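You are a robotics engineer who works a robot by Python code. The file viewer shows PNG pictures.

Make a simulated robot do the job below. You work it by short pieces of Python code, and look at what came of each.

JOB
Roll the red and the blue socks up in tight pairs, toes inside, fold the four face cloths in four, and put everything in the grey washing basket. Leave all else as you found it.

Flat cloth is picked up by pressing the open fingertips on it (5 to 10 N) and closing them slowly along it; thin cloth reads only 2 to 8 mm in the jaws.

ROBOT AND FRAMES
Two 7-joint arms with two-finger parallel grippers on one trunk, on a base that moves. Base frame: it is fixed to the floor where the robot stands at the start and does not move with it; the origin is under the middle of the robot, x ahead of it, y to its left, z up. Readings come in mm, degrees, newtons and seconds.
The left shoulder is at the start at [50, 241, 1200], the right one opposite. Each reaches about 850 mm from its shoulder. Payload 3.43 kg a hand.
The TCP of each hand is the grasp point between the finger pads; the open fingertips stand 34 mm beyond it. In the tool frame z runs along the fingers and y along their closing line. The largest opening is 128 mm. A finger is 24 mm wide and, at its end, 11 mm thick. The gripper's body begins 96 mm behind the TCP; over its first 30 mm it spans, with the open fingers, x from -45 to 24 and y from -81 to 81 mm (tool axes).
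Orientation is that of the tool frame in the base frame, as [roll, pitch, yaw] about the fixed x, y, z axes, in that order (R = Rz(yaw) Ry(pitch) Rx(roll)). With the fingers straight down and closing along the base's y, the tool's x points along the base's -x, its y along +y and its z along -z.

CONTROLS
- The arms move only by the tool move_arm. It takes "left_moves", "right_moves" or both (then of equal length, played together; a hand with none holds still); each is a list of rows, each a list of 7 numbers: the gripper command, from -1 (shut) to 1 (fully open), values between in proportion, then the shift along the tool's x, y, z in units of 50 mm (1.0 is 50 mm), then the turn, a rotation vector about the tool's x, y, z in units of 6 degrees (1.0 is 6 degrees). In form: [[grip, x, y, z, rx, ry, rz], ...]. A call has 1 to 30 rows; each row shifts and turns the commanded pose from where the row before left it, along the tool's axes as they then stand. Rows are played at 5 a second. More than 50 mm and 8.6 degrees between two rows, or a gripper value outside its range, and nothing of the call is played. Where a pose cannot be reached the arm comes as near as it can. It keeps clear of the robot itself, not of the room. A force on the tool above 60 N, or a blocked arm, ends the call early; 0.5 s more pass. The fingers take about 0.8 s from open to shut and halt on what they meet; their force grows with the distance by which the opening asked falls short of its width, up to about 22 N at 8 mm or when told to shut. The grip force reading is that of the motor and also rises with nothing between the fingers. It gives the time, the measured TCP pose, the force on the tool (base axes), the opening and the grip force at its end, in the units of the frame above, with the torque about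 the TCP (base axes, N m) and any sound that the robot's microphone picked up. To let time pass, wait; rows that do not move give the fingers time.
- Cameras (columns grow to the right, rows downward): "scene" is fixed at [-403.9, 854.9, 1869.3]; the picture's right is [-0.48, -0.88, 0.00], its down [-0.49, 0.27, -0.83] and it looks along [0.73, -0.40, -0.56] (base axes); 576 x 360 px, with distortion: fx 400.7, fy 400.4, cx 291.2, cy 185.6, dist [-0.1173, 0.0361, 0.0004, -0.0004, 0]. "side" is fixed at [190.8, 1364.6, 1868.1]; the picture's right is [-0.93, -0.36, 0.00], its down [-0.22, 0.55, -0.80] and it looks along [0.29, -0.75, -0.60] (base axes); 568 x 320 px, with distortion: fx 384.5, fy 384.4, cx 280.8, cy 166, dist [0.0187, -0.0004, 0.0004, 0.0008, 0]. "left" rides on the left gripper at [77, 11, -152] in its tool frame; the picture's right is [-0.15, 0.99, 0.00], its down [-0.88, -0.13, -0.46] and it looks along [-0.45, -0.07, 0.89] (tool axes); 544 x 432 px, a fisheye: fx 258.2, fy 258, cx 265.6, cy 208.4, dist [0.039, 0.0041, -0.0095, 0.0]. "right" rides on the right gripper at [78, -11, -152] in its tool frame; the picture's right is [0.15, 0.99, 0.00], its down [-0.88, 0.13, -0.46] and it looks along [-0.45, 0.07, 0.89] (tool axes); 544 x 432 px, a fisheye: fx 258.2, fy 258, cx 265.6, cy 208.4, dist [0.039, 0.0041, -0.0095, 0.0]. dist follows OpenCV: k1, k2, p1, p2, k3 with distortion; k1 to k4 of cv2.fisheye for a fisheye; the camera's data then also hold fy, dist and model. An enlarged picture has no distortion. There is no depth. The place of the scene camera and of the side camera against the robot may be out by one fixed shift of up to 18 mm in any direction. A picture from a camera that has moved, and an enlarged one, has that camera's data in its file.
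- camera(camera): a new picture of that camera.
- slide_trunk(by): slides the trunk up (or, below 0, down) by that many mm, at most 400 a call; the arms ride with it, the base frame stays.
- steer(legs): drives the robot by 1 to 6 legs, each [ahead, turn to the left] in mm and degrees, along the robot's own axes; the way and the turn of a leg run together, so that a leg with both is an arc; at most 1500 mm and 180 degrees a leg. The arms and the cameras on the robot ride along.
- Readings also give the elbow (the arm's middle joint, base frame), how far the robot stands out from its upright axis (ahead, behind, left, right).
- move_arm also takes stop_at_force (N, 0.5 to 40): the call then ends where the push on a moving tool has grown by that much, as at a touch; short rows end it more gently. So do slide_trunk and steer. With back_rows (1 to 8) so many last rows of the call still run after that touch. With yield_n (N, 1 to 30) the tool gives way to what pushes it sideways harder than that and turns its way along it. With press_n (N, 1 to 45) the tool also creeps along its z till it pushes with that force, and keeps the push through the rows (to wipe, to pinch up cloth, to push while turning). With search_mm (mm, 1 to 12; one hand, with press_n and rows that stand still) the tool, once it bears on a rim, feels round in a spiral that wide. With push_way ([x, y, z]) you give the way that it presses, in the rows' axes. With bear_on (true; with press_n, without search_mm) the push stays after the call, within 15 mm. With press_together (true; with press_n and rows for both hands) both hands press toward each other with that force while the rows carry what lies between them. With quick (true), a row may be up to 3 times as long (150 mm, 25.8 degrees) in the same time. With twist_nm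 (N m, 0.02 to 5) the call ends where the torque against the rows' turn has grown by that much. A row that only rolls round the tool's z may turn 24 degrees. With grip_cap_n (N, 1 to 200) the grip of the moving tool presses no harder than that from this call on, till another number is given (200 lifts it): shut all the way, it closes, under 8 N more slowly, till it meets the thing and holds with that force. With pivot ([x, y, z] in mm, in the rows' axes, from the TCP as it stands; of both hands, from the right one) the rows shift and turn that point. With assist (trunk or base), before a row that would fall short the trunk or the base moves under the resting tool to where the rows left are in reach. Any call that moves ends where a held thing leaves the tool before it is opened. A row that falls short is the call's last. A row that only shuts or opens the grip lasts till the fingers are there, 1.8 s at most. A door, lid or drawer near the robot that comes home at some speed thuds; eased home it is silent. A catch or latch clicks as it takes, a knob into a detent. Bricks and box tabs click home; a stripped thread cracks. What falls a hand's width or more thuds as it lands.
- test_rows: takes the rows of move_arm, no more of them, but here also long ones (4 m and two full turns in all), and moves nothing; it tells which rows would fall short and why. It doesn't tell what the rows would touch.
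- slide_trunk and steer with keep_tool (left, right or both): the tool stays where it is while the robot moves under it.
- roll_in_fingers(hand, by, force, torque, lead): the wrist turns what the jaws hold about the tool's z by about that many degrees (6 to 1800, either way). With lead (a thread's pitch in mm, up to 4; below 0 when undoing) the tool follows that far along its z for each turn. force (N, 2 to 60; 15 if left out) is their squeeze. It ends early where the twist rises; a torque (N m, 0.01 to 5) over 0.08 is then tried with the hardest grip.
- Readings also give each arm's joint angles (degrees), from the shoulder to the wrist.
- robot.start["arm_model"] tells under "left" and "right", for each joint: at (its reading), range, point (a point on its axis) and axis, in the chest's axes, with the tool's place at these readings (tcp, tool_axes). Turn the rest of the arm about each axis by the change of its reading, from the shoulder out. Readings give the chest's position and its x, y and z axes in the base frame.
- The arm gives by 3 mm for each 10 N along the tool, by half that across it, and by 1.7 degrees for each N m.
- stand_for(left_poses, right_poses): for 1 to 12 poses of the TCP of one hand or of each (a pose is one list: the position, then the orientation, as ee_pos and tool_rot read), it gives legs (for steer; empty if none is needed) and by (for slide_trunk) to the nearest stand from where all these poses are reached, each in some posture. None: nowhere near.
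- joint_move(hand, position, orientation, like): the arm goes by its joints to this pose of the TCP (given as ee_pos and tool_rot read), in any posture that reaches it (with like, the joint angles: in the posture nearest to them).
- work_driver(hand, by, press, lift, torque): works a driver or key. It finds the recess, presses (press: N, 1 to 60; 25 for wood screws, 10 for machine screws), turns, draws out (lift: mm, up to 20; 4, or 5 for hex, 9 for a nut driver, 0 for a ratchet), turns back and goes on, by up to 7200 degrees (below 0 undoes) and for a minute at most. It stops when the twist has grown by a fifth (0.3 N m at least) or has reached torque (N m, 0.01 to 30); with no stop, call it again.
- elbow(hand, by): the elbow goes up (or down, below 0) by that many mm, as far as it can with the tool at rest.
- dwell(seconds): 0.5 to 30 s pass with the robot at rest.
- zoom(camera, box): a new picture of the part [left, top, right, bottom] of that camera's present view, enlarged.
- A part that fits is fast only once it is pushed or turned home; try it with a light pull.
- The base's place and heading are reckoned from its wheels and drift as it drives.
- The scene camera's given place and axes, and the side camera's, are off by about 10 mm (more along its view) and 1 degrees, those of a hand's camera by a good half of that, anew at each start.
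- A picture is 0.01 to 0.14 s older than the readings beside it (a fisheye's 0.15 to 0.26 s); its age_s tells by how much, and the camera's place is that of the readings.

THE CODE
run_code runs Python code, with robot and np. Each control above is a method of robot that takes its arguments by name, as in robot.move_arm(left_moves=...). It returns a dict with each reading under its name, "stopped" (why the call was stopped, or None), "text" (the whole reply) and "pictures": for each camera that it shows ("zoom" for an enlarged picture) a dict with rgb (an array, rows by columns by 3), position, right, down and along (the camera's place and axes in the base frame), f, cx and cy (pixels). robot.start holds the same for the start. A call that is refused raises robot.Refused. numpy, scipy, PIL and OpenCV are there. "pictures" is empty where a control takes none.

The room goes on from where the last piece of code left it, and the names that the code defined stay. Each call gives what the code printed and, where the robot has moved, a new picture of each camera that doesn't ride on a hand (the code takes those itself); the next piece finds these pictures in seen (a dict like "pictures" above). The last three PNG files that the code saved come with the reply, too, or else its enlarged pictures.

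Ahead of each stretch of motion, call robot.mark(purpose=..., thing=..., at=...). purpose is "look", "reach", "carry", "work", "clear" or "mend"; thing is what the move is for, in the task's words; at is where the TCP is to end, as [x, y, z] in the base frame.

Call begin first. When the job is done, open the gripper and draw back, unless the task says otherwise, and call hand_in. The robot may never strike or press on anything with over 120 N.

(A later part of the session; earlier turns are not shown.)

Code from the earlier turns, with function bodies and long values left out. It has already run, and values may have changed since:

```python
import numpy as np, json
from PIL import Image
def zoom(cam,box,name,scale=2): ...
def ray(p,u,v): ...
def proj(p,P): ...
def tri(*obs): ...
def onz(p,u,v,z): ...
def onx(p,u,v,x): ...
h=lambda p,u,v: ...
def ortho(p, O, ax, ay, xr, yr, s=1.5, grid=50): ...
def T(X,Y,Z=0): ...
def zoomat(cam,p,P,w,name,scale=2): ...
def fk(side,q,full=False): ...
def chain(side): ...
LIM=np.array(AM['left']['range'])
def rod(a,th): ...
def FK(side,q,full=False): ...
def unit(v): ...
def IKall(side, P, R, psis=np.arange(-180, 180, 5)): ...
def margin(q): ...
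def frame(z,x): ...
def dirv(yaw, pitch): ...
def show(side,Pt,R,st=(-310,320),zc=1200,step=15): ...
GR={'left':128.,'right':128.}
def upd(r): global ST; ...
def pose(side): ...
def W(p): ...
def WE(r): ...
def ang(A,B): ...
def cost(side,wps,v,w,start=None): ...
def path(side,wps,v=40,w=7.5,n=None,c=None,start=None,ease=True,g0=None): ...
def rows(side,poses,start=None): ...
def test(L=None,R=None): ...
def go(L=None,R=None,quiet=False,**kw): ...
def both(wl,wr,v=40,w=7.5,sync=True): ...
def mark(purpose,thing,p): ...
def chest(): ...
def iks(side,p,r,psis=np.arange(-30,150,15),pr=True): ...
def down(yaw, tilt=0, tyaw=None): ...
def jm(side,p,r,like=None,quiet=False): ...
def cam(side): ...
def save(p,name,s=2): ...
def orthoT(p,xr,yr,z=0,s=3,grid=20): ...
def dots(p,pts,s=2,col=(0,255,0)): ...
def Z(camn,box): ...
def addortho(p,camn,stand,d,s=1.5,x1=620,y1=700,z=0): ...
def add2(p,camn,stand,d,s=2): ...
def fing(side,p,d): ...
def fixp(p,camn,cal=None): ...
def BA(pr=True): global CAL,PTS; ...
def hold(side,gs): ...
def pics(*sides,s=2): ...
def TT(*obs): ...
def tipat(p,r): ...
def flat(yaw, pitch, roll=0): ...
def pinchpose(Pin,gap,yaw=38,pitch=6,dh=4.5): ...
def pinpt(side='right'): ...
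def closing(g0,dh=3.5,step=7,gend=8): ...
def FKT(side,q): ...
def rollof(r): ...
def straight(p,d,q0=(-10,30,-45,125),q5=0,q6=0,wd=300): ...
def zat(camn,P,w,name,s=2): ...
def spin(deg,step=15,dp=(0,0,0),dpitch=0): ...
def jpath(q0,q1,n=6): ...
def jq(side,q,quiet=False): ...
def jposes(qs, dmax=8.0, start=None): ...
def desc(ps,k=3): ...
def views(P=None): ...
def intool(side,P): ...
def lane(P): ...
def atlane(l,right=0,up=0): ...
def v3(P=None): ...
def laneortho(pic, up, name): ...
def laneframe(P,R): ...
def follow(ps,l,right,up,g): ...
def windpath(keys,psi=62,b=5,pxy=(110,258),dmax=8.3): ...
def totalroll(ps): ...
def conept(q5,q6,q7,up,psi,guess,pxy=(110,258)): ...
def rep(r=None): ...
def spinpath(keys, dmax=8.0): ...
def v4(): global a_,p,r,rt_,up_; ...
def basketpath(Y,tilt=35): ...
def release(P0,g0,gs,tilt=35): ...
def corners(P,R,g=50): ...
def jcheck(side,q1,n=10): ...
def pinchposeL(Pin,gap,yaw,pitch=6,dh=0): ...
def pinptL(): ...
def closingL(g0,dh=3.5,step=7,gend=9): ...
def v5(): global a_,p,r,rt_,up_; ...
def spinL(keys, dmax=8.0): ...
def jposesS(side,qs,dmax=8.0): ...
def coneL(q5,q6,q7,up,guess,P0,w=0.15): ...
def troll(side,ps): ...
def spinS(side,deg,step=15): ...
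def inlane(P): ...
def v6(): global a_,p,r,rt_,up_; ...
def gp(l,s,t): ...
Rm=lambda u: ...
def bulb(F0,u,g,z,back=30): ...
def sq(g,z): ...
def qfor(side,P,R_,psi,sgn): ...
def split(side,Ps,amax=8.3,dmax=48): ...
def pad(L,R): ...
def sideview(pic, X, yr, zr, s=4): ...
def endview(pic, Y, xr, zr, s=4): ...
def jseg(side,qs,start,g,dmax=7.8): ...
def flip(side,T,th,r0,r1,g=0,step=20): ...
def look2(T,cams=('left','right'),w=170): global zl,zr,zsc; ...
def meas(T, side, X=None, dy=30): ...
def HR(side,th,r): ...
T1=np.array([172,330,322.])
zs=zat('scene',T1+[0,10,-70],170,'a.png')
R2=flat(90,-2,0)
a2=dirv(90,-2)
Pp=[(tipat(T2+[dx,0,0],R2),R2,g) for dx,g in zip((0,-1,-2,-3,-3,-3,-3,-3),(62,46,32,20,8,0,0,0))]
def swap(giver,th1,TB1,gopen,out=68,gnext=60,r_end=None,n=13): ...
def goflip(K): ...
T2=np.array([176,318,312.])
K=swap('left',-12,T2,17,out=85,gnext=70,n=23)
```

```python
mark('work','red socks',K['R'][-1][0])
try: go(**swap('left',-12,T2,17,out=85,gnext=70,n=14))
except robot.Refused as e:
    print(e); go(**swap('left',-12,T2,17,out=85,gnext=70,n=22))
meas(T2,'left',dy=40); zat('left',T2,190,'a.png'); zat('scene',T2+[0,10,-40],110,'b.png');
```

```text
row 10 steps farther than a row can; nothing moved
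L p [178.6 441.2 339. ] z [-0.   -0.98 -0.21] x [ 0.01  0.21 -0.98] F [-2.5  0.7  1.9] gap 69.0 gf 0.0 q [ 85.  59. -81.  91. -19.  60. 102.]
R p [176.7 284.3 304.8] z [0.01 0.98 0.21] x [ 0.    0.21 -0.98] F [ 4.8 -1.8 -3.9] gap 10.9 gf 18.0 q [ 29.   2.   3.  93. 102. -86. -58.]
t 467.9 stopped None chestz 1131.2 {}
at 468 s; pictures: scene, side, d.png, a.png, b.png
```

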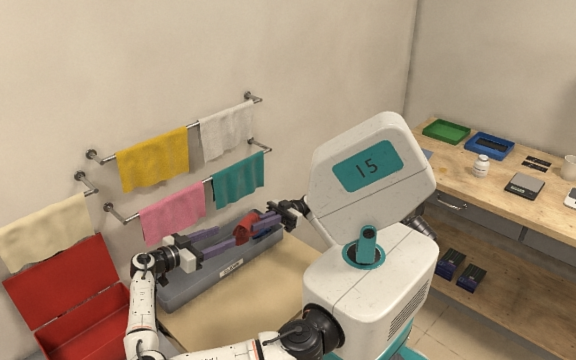

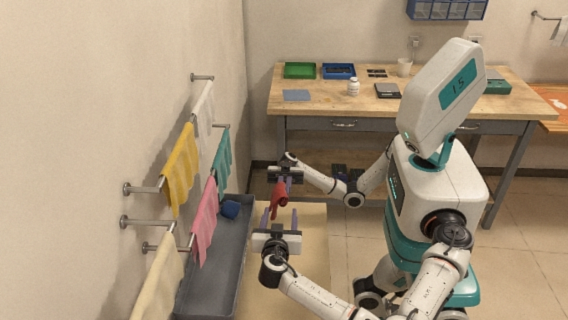

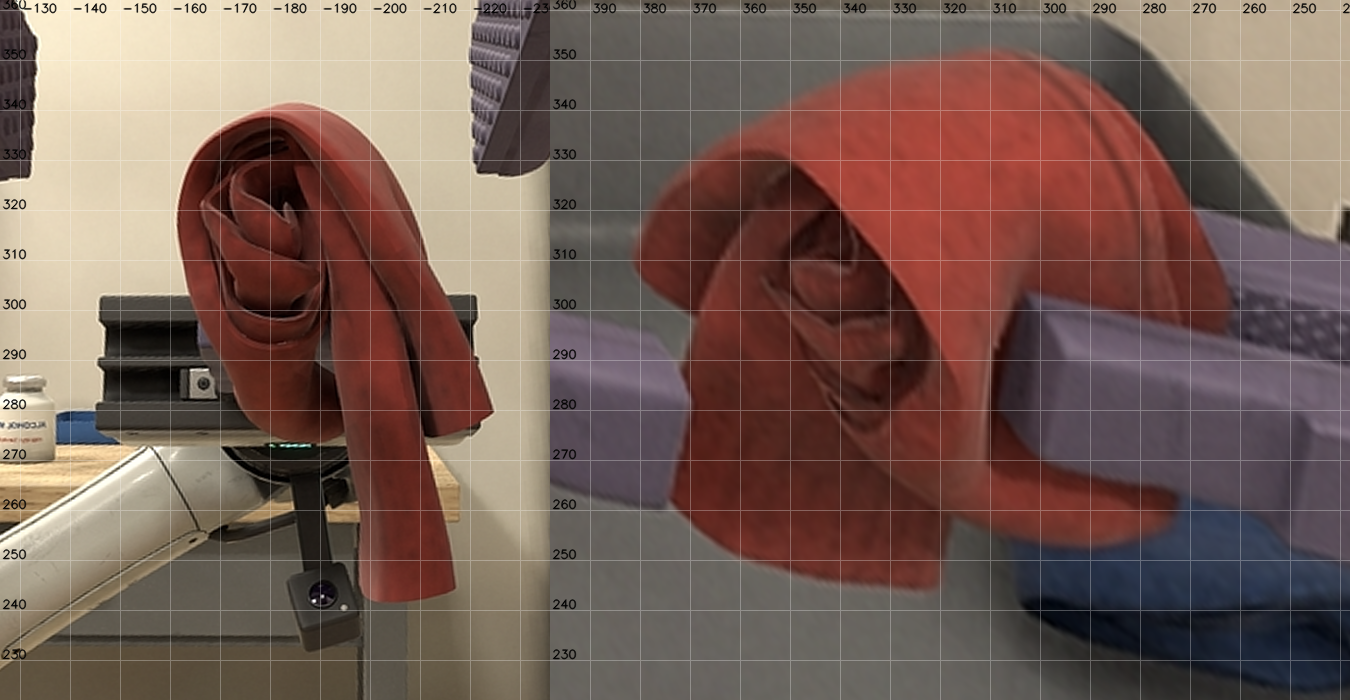

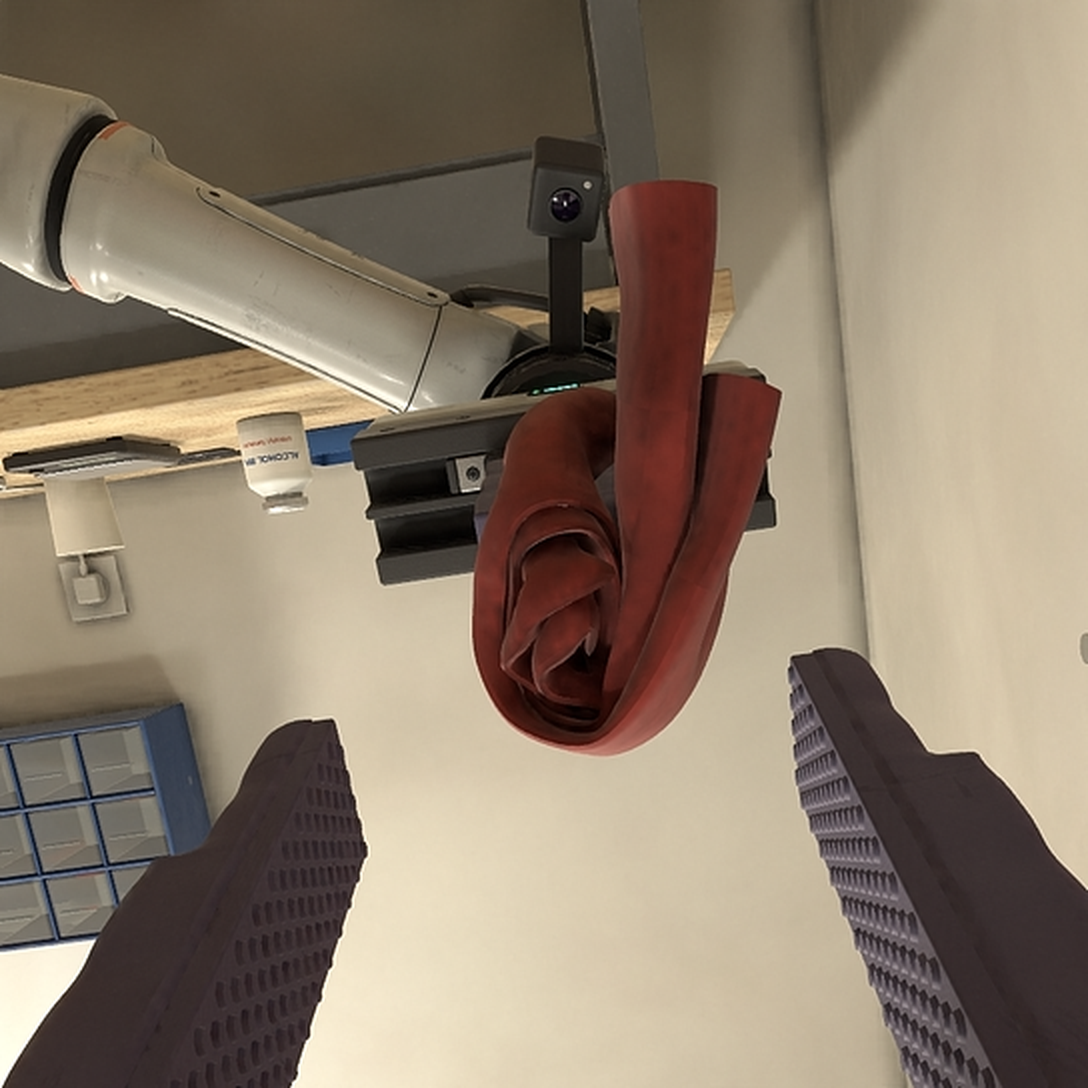

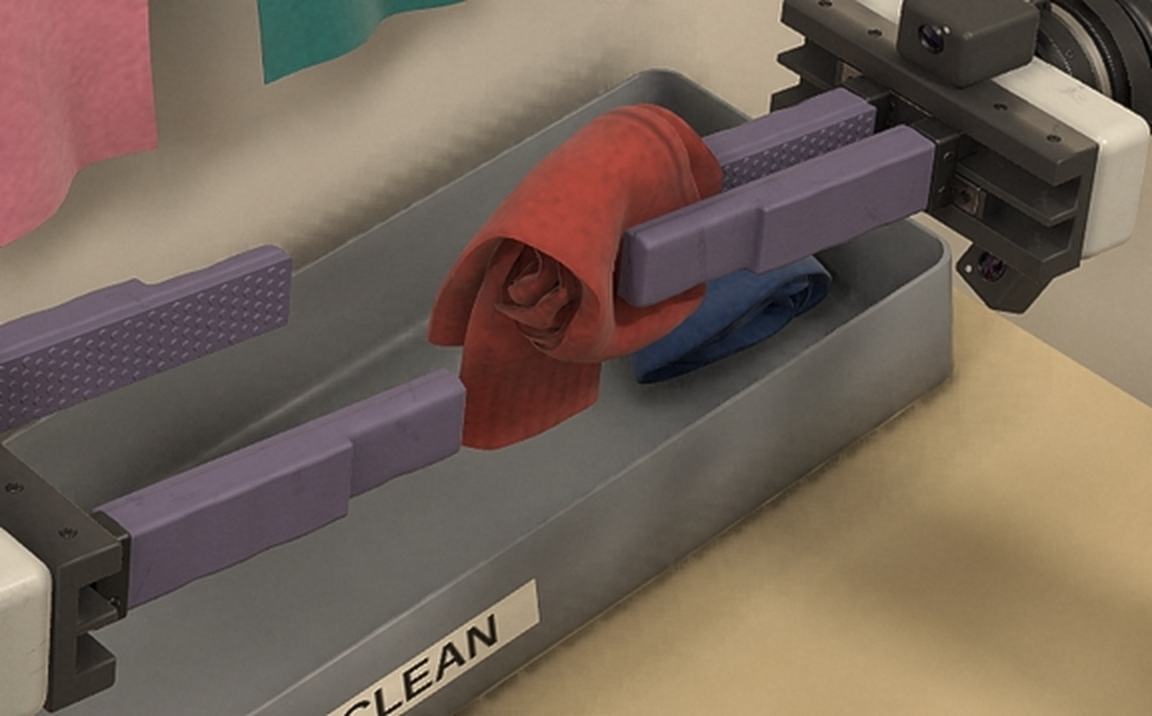

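```python
R3=flat(-90,38,180); T3=np.array([187,332,305.])
iks('left',tipat(T3,R3),R3,[40,60,80,100])
Rf3=flat(0,36,180); iks('left',tipat([425,548,36],Rf3),Rf3,[0,20,40,60,80,100])
Pp=path('left',[(tipat(T3-R3[:,2]*55,R3),R3,76),(tipat(T3,R3),R3,76)],v=18,w=6)
t=test(L=Pp)
if 'every row' in t:
    mark('reach','red socks',tipat(T3,R3)); go(L=Pp,quiet=True); zat('left',T3,190,'x.png')
    go(L=[(tipat(T3+[dx,0,0],R3),R3,g) for dx,g in zip((0,-2,-4,-6,-6,-6,-6,-6),(60,46,34,22,10,0,0,0))]); T3=T3+[-6,0,0]; look2(T3,w=190)
```

```text
left [187.   358.79 325.93]
    40 [ 65.  25. -31.  90.  96. -93. -33.] elb [  5. 678. 272.] m 22
    40 [ 65.  25. -31.  90. -84.  93. 147.] elb [  5. 678. 272.] m 22
    60 [ 76.  35. -51.  90. 110. -79. -37.] elb [ -4. 724. 324.] m 36
    60 [ 76.  35. -51.  90. -70.  79. 143.] elb [ -4. 724. 324.] m 29
    80 [ 92.  41. -75.  90. 126. -66. -44.] elb [-17. 749. 389.] m 38
    80 [ 92.  41. -75.  90. -54.  66. 136.] elb [-17. 749. 389.] m 36
    100 [ 110.   42. -102.   90.  145.  -56.  -55.] elb [-32. 750. 457.] m 19
    100 [ 110.   42. -102.   90.  -35.   56.  125.] elb [-32. 750. 457.] m 45
left [397.49 548.    55.98]
    0 [ 31.  -1.  -1.  77.  -1. -54.   1.] elb [-85. 553. 121.] m 22
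    20 [ 33.  11. -17.  77.   5. -54.  17.] elb [-80. 612. 130.] m 34
    40 [ 38.  22. -34.  77.  11. -52.  32.] elb [-68. 665. 158.] m 45
    60 [ 48.  31. -55.  77.  16. -49.  48.] elb [-51. 704. 201.] m 54
    60 [  48.   31.  -55.   77. -164.   49. -132.] elb [-51. 704. 201.] m 0
    80 [ 61.  36. -78.  77.  21. -45.  65.] elb [-30. 724. 254.] m 59
    80 [  61.   36.  -78.   77. -159.   45. -115.] elb [-30. 724. 254.] m 5
    100 [  76.   36. -102.   77.   23.  -40.   82.] elb [ -8. 724. 310.] m 45
    100 [  76.   36. -102.   77. -157.   40.  -98.] elb [ -8. 724. 310.] m 7
test 9 rows: every row is in reach
L p [180.4 358.8 326.3] z [ 0.   -0.79 -0.62] x [-0.    0.62 -0.79] F [-3.2  2.6  1.2] gap 12.6 gf 21.5 q [105.  43. -94.  92. -42.  58. 130.]
R p [177.4 283.6 304.5] z [0.01 0.98 0.21] x [-0.    0.21 -0.98] F [ 7.8 -3.1 -3.5] gap 10.9 gf 17.2 q [ 29.   2.   3.  93. 101. -86. -58.]
t 472.4 stopped None chestz 1130.9 {}
at 472 s; pictures: scene, side, a.png, b.png, c.png
```

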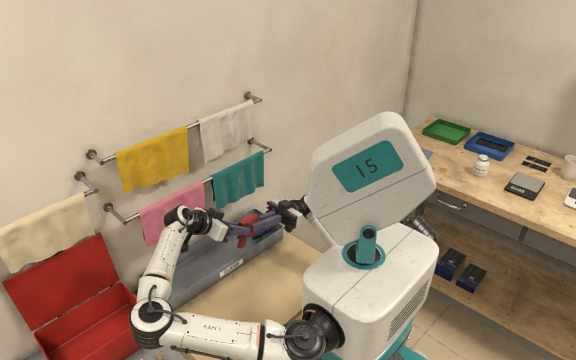

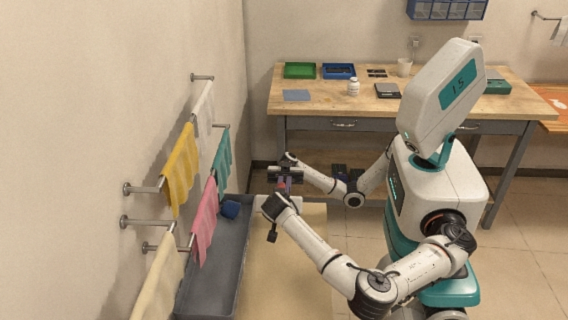

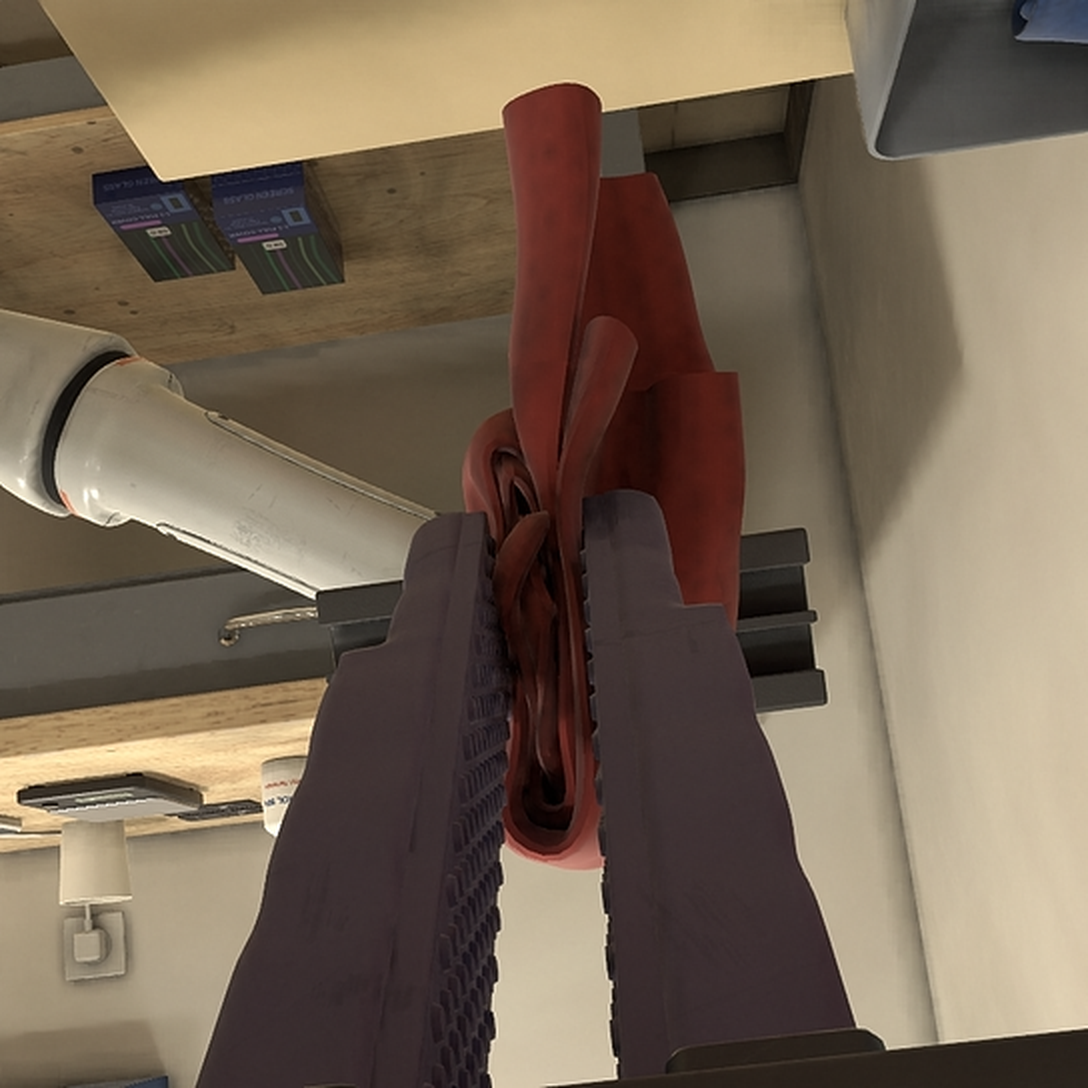

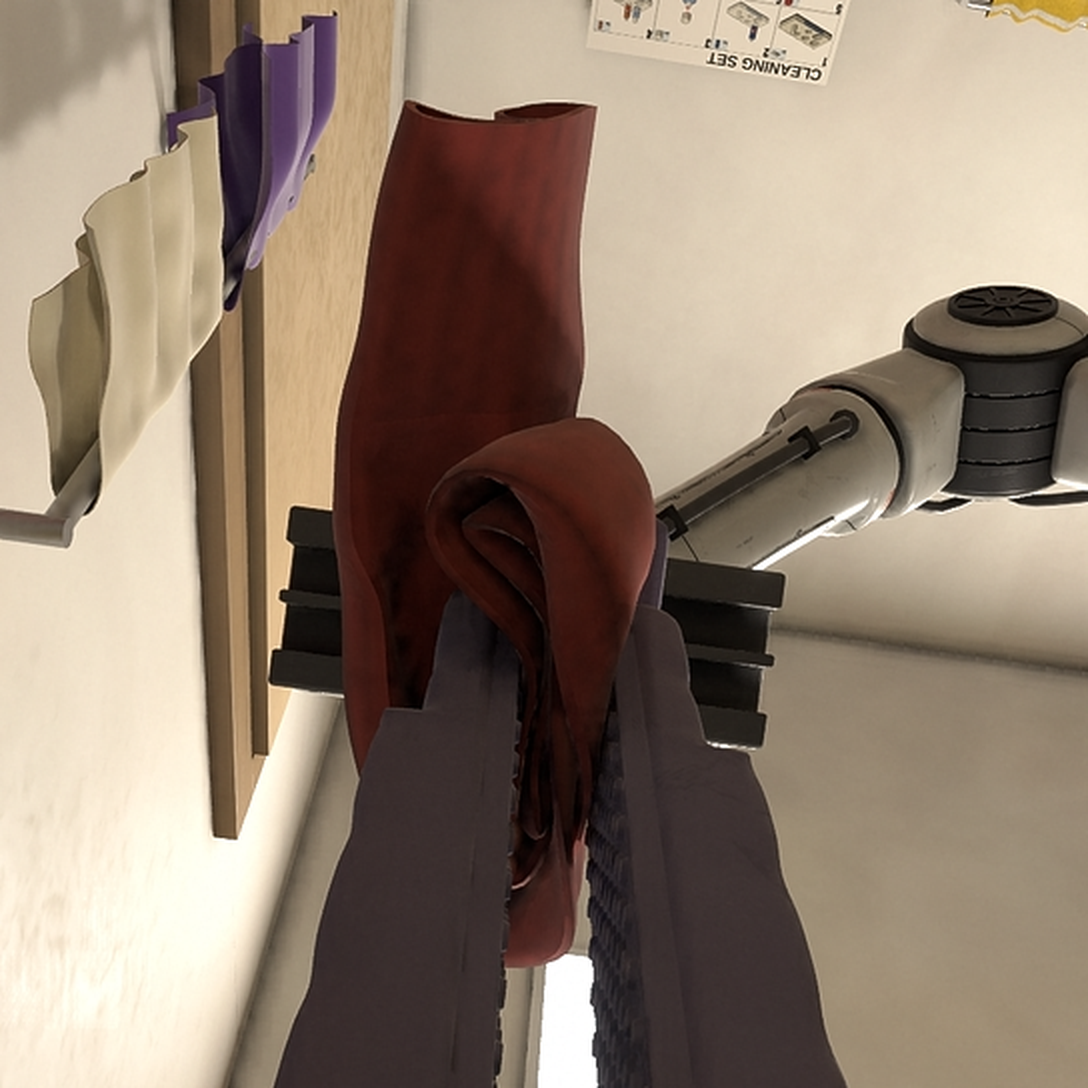

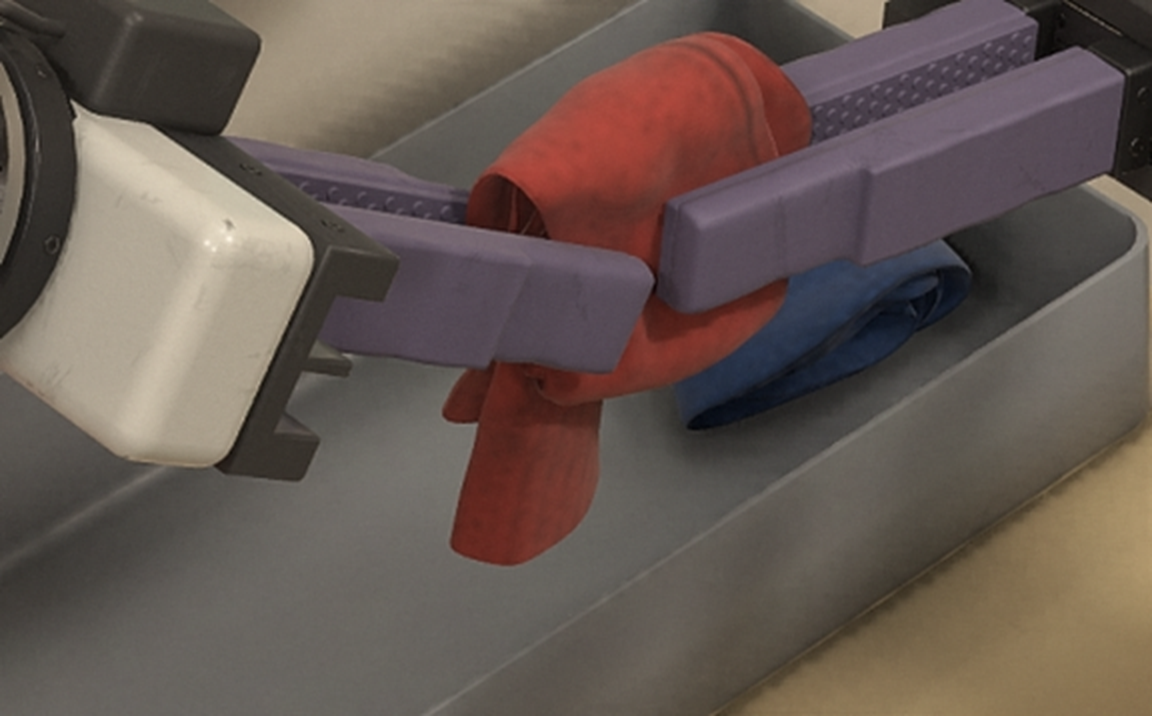

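```python
print(pose('left'),pose('right'),GR)
P_=pics('scene','side')
zat('scene',np.array([180,330,300.]),110,'c.png')
```

```text
(array([180.43, 358.82, 326.3 ]), array([[-0.  ,  1.  ,  0.  ],
       [ 0.62,  0.  , -0.79],
       [-0.79, -0.  , -0.62]])) (array([177.4 , 283.65, 304.5 ]), array([[-0.  , -1.  ,  0.01],
       [ 0.21,  0.01,  0.98],
       [-0.98,  0.  ,  0.21]])) {'left': 0, 'right': 0}
at 472 s; pictures: a.png, b.png, c.png
```

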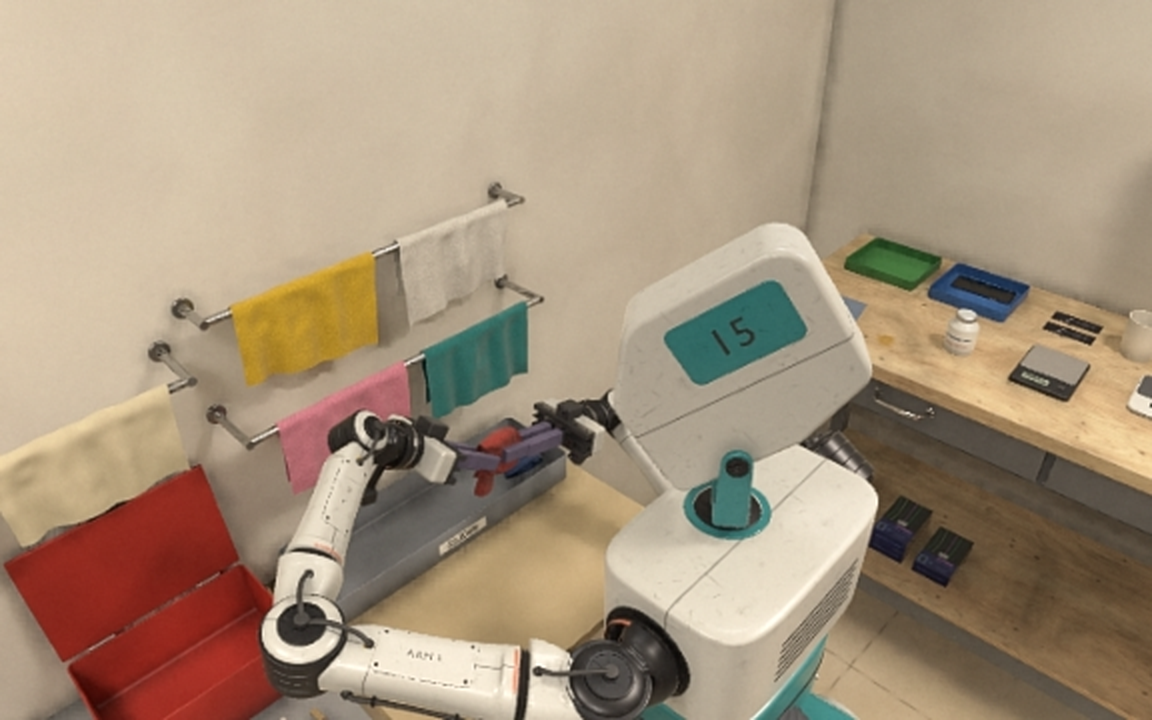

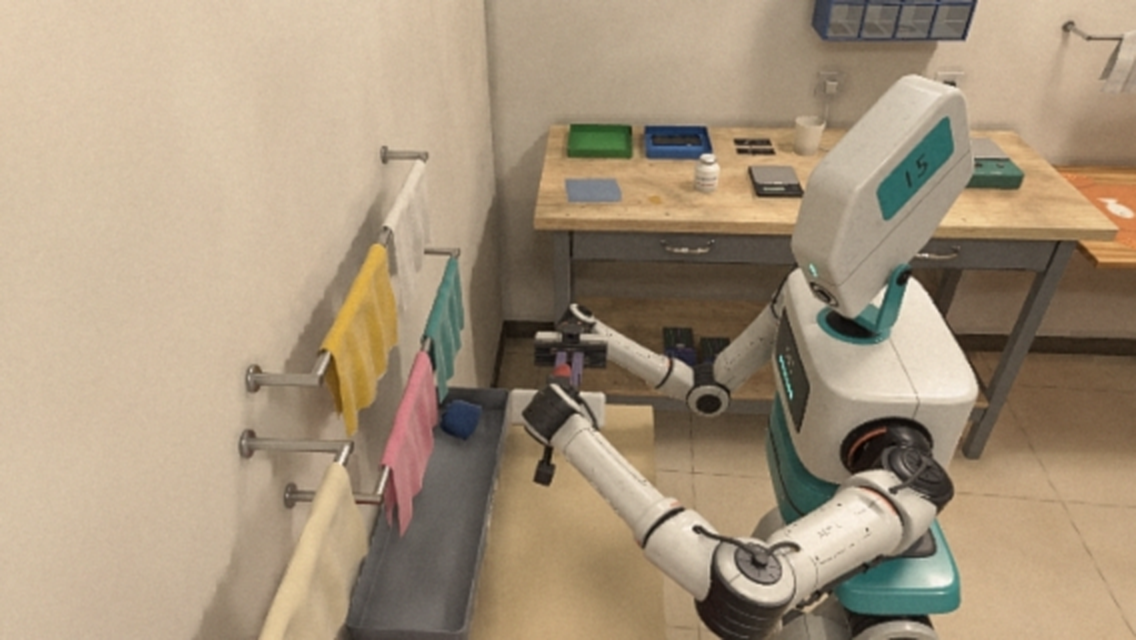

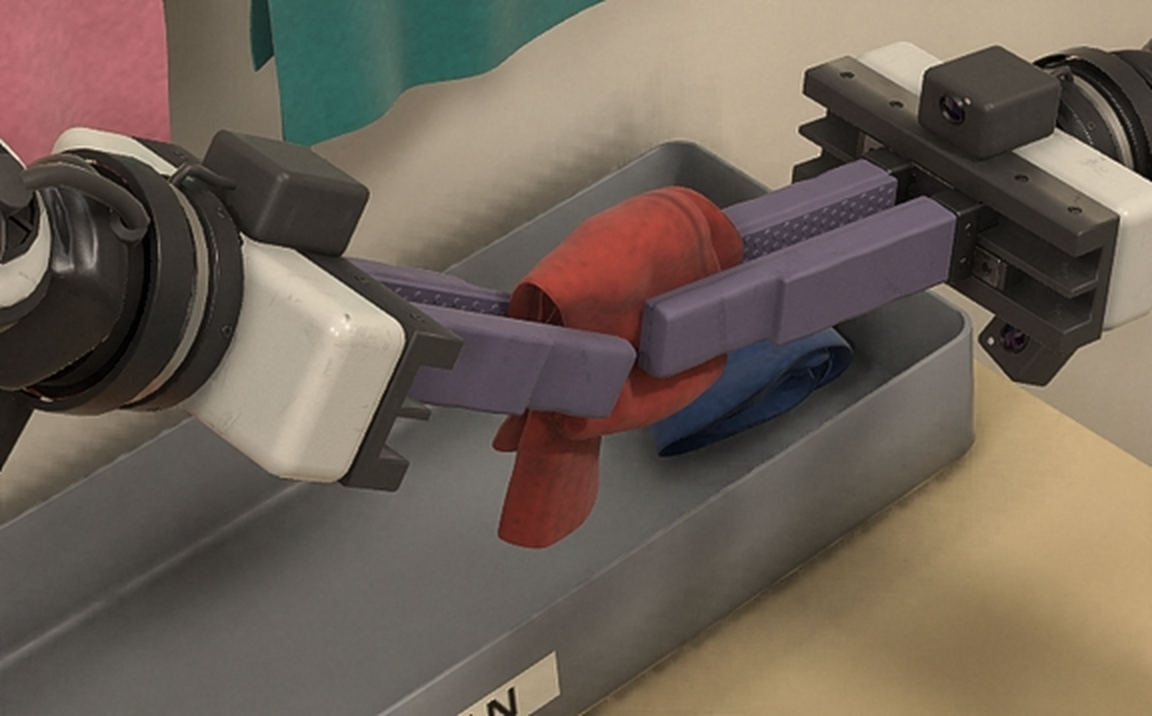

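```python
pg,rg=pose('right')
A=[(pg+[dx,0,0],rg,20) for dx in(-1,-2.5,-3)]
A+=[(pg+[-3,0,0]-rg[:,2]*d,rg,20) for d in (4,15,33,55,75,85)]
mark('clear','red pair of socks',A[-1][0])
go(R=A)
T=np.array([180,325,305.])
look2(T)
```

```text
L p [181.4 358.9 326.3] z [ 0.   -0.79 -0.62] x [-0.    0.62 -0.79] F [-0.7  0.4  1.7] gap 12.6 gf 21.1 q [105.  43. -94.  92. -42.  58. 130.]
R p [173.5 201.2 287. ] z [0.01 0.98 0.21] x [-0.    0.21 -0.98] F [ 3.8 -1.6 -4.6] gap 20.1 gf 0.1 q [ 28.   9.  10.  89. 109. -94. -60.]
t 474.6 stopped None chestz 1130.9 {}
at 475 s; pictures: scene, side, a.png, b.png, c.png
```

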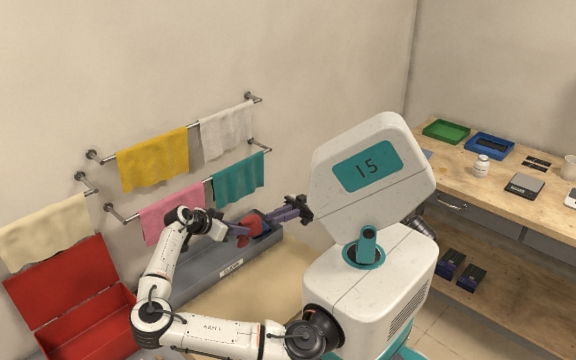

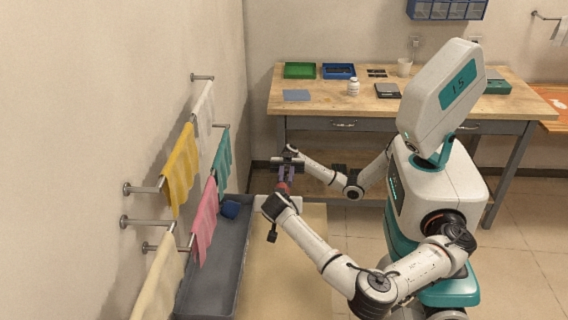

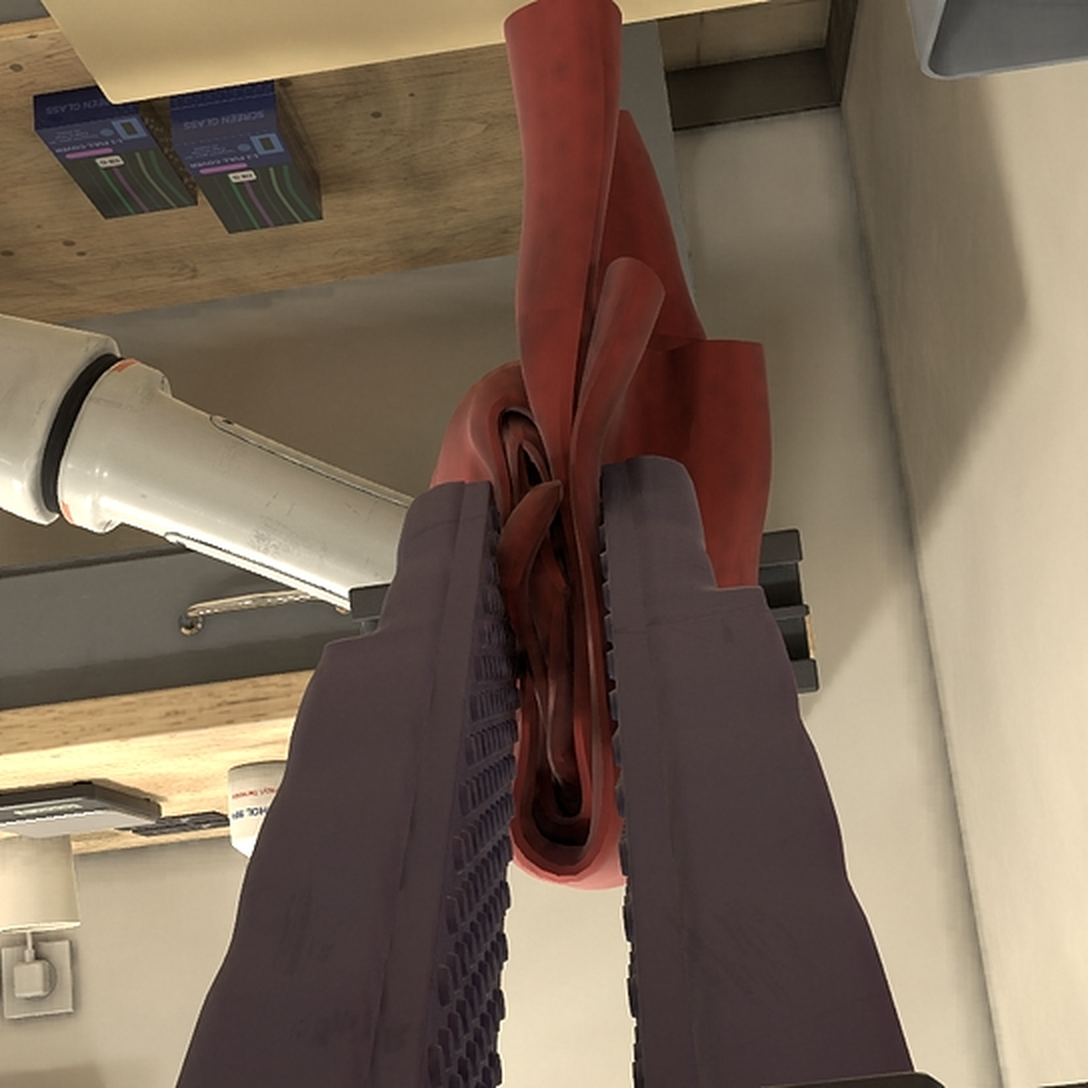

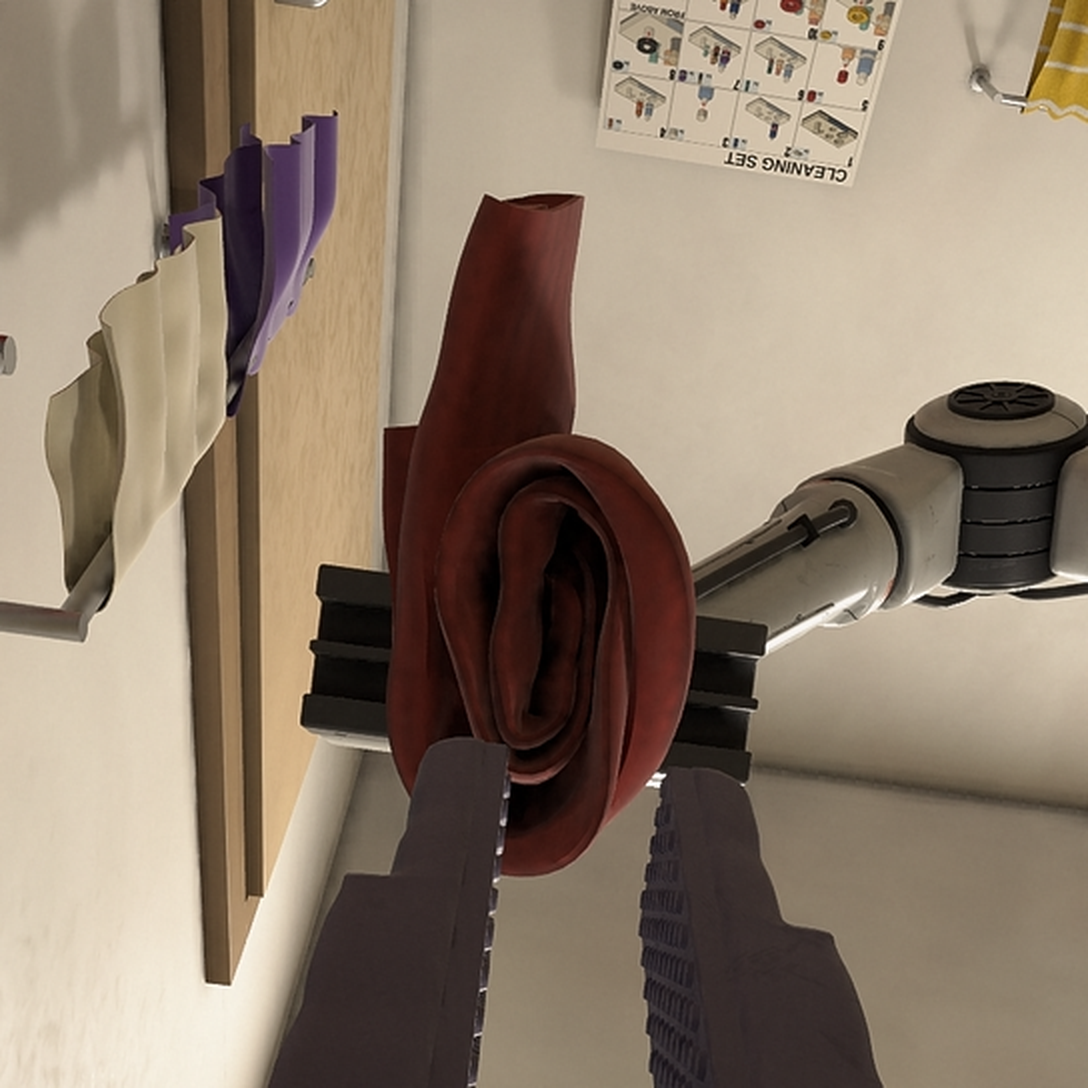

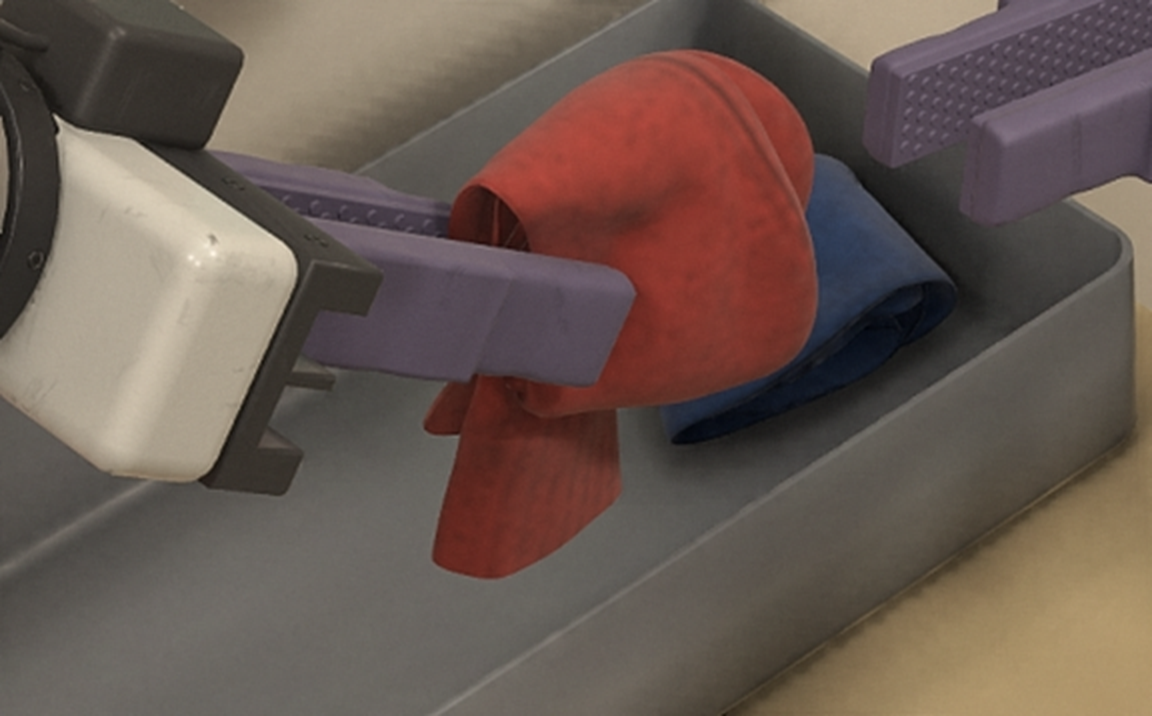

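```python
zz,zs=meas(np.array([181,310,305.]),'right',X=175,dy=35)
z1=zat('scene',np.array([400,540,30.]),120,'x.png'); z2=zat('side',np.array([400,540,30.]),120,'x.png')
a=orthoT(z1,(280,520),(440,640),64,3); b=orthoT(z2,(280,520),(440,640),64,3)
Image.fromarray(np.hstack([a,b])).save('a.png')
for yaw in (-60,-30,0,10):
    R_=flat(yaw,38,180); tip=np.array([{-60:250,-30:330,0:400,10:400}[yaw],{-60:400,-30:460,0:545,10:545}[yaw],{-60:240,-30:160,0:40,10:40}[yaw]])
    iks('left',tipat(tip,R_),R_,np.arange(-15,150,15))
print(LIM)
```

```text
left [236.6  423.2  260.93]
    0 [  43.    3.    2.  104.   49. -109.  -30.] elb [-35. 577. 164.] m 6
    0 [  43.    3.    2.  104. -131.  109.  150.] elb [-35. 577. 164.] m 6
    15 [ 44.  15.  -8. 104.  60. -99. -23.] elb [-39. 635. 173.] m 16
    15 [  44.   15.   -8.  104. -120.   99.  157.] elb [-39. 635. 173.] m 15
    30 [ 47.  26. -18. 104.  69. -88. -18.] elb [-45. 690. 197.] m 27
    30 [  47.   26.  -18.  104. -111.   88.  162.] elb [-45. 690. 197.] m 10
    45 [ 52.  37. -31. 104.  78. -77. -15.] elb [-50. 736. 234.] m 38
    45 [  52.   37.  -31.  104. -102.   77.  165.] elb [-50. 736. 234.] m 7
    60 [ 62.  46. -47. 104.  86. -65. -13.] elb [-56. 771. 282.] m 40
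    60 [ 62.  46. -47. 104. -94.  65. 167.] elb [-56. 771. 282.] m 5
    75 [ 77.  52. -67. 104.  96. -53. -13.] elb [-62. 793. 337.] m 40
    75 [ 77.  52. -67. 104. -84.  53. 167.] elb [-62. 793. 337.] m 5
    90 [ 96.  54. -92. 104. 107. -41. -16.] elb [-67. 799. 396.] m 40
    90 [ 96.  54. -92. 104. -73.  41. 164.] elb [-67. 799. 396.] m 8
    105 [ 115.   51. -117.  104.  123.  -30.  -25.] elb [-70. 790. 455.] m 30
    105 [ 115.   51. -117.  104.  -57.   30.  155.] elb [-70. 790. 455.] m 17
    105 [-65. 129.  63. 104. 123. -30. -25.] elb [-70. 790. 455.] m 1
    105 [-65. 129.  63. 104. -57.  30. 155.] elb [-70. 790. 455.] m 1
    120 [ 129.   44. -137.  104.  150.  -22.  -45.] elb [-73. 766. 509.] m 10
    120 [ 129.   44. -137.  104.  -30.   22.  135.] elb [-73. 766. 509.] m 10
    120 [-51. 136.  43. 104. 150. -22. -45.] elb [-73. 766. 509.] m 11
    120 [-51. 136.  43. 104. -30.  22. 135.] elb [-73. 766. 509.] m 11
    135 [-42. 145.  28. 104.  11.  20. 101.] elb [-74. 728. 555.] m 2
left [306.8  473.4  180.93]
    -15 [ 34. -11.  10. 103.  15. -92. -32.] elb [-76. 504. 133.] m 12
    0 [ 32.   1.   1. 103.  24. -88. -21.] elb [-78. 563. 125.] m 24
    0 [  32.    1.    1.  103. -156.   88.  159.] elb [-78. 563. 125.] m 8
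    15 [ 33.  12.  -9. 103.  33. -83. -11.] elb [-78. 621. 133.] m 32
    15 [  33.   12.   -9.  103. -147.   83.  169.] elb [-78. 621. 133.] m 3
    30 [ 36.  23. -20. 103.  40. -76.  -1.] elb [-77. 676. 156.] m 39
    45 [ 42.  34. -32. 103.  46. -67.   8.] elb [-73. 723. 192.] m 41
    45 [  42.   34.  -32.  103. -134.   67. -172.] elb [-73. 723. 192.] m 0
    60 [ 51.  43. -47. 103.  51. -58.  17.] elb [-68. 759. 239.] m 41
    60 [  51.   43.  -47.  103. -129.   58. -163.] elb [-68. 759. 239.] m 9
    75 [ 65.  49. -67. 103.  55. -49.  26.] elb [-62. 781. 293.] m 41
    75 [  65.   49.  -67.  103. -125.   49. -154.] elb [-62. 781. 293.] m 18
    90 [ 83.  51. -90. 103.  57. -39.  36.] elb [-55. 789. 351.] m 41
    90 [  83.   51.  -90.  103. -123.   39. -144.] elb [-55. 789. 351.] m 28
    105 [ 101.   49. -114.  103.   56.  -29.   48.] elb [-48. 781. 409.] m 33
    105 [ 101.   49. -114.  103. -124.   29. -132.] elb [-48. 781. 409.] m 33
    120 [ 115.   43. -133.  103.   49.  -19.   65.] elb [-41. 758. 464.] m 14
    120 [ 115.   43. -133.  103. -131.   19. -115.] elb [-41. 758. 464.] m 14
    120 [-65. 137.  47. 103.  49. -19.  65.] elb [-41. 758. 464.] m 1
    120 [ -65.  137.   47.  103. -131.   19. -115.] elb [-41. 758. 464.] m 1
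    135 [-56. 146.  32. 103.  23. -12. 101.] elb [-34. 722. 510.] m 1
    135 [ -56.  146.   32.  103. -157.   12.  -79.] elb [-34. 722. 510.] m 1
left [373.21 545.    60.93]
    -15 [ 29. -11.  10.  84.  -7. -59. -10.] elb [-97. 502. 118.] m 12
    0 [ 28.  -1.  -1.  84.  -2. -60.   1.] elb [-98. 551. 112.] m 22
    15 [ 29.   9. -13.  84.   3. -60.  13.] elb [-95. 600. 117.] m 32
    30 [ 32.  18. -25.  84.   9. -59.  25.] elb [-87. 646. 134.] m 41
    45 [ 38.  26. -38.  84.  13. -57.  37.] elb [-75. 685. 162.] m 49
    60 [ 46.  33. -53.  84.  18. -54.  49.] elb [-61. 715. 199.] m 56
    60 [  46.   33.  -53.   84. -162.   54. -131.] elb [-61. 715. 199.] m 2
    75 [ 57.  38. -71.  84.  21. -51.  61.] elb [-44. 734. 241.] m 60
    75 [  57.   38.  -71.   84. -159.   51. -119.] elb [-44. 734. 241.] m 5
    90 [ 69.  39. -90.  84.  24. -47.  73.] elb [-26. 741. 287.] m 57
    90 [  69.   39.  -90.   84. -156.   47. -107.] elb [-26. 741. 287.] m 8
    105 [  82.   38. -109.   84.   26.  -43.   86.] elb [ -9. 734. 333.] m 38
    105 [  82.   38. -109.   84. -154.   43.  -94.] elb [ -9. 734. 333.] m 10
    120 [  93.   33. -127.   84.   26.  -38.  100.] elb [  7. 715. 376.] m 20
    120 [  93.   33. -127.   84. -154.   38.  -80.] elb [  7. 715. 376.] m 10
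    135 [ 101.   26. -142.   84.   24.  -34.  116.] elb [ 20. 685. 413.] m 5
    135 [ 101.   26. -142.   84. -156.   34.  -64.] elb [ 20. 685. 413.] m 5
left [373.61 540.35  60.93]
    -15 [ 29. -14.   7.  83. -21. -58.   5.] elb [-97. 485. 122.] m 9
    0 [ 29.  -4.  -4.  83. -15. -61.  16.] elb [-95. 533. 115.] m 19
    15 [ 30.   5. -16.  83.  -9. -63.  27.] elb [-88. 581. 119.] m 28
    30 [ 34.  14. -28.  83.  -3. -64.  38.] elb [-77. 626. 135.] m 37
    45 [ 40.  22. -41.  83.   3. -64.  49.] elb [-63. 664. 162.] m 45
    60 [ 48.  29. -56.  83.  10. -63.  60.] elb [-46. 693. 197.] m 52
    75 [ 58.  33. -73.  83.  16. -61.  71.] elb [-29. 711. 238.] m 54
    90 [ 70.  34. -91.  83.  21. -58.  82.] elb [-11. 717. 283.] m 56
    90 [  70.   34.  -91.   83. -159.   58.  -98.] elb [-11. 717. 283.] m 5
    105 [  81.   33. -108.   83.   26.  -54.   94.] elb [  5. 711. 328.] m 39
    105 [  81.   33. -108.   83. -154.   54.  -86.] elb [  5. 711. 328.] m 10
    120 [  91.   28. -125.   83.   30.  -49.  105.] elb [ 19. 692. 371.] m 22
    120 [  91.   28. -125.   83. -150.   49.  -75.] elb [ 19. 692. 371.] m 14
    135 [  99.   22. -140.   83.   33.  -44.  117.] elb [ 29. 662. 408.] m 7
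    135 [  99.   22. -140.   83. -147.   44.  -63.] elb [ 29. 662. 408.] m 7
[[ -66.  170.]
 [ -23.  147.]
 [-147.  147.]
 [   2.  144.]
 [-164.  164.]
 [-115.  115.]
 [-172.  172.]]
at 475 s; pictures: d.png, x.png, a.png
```

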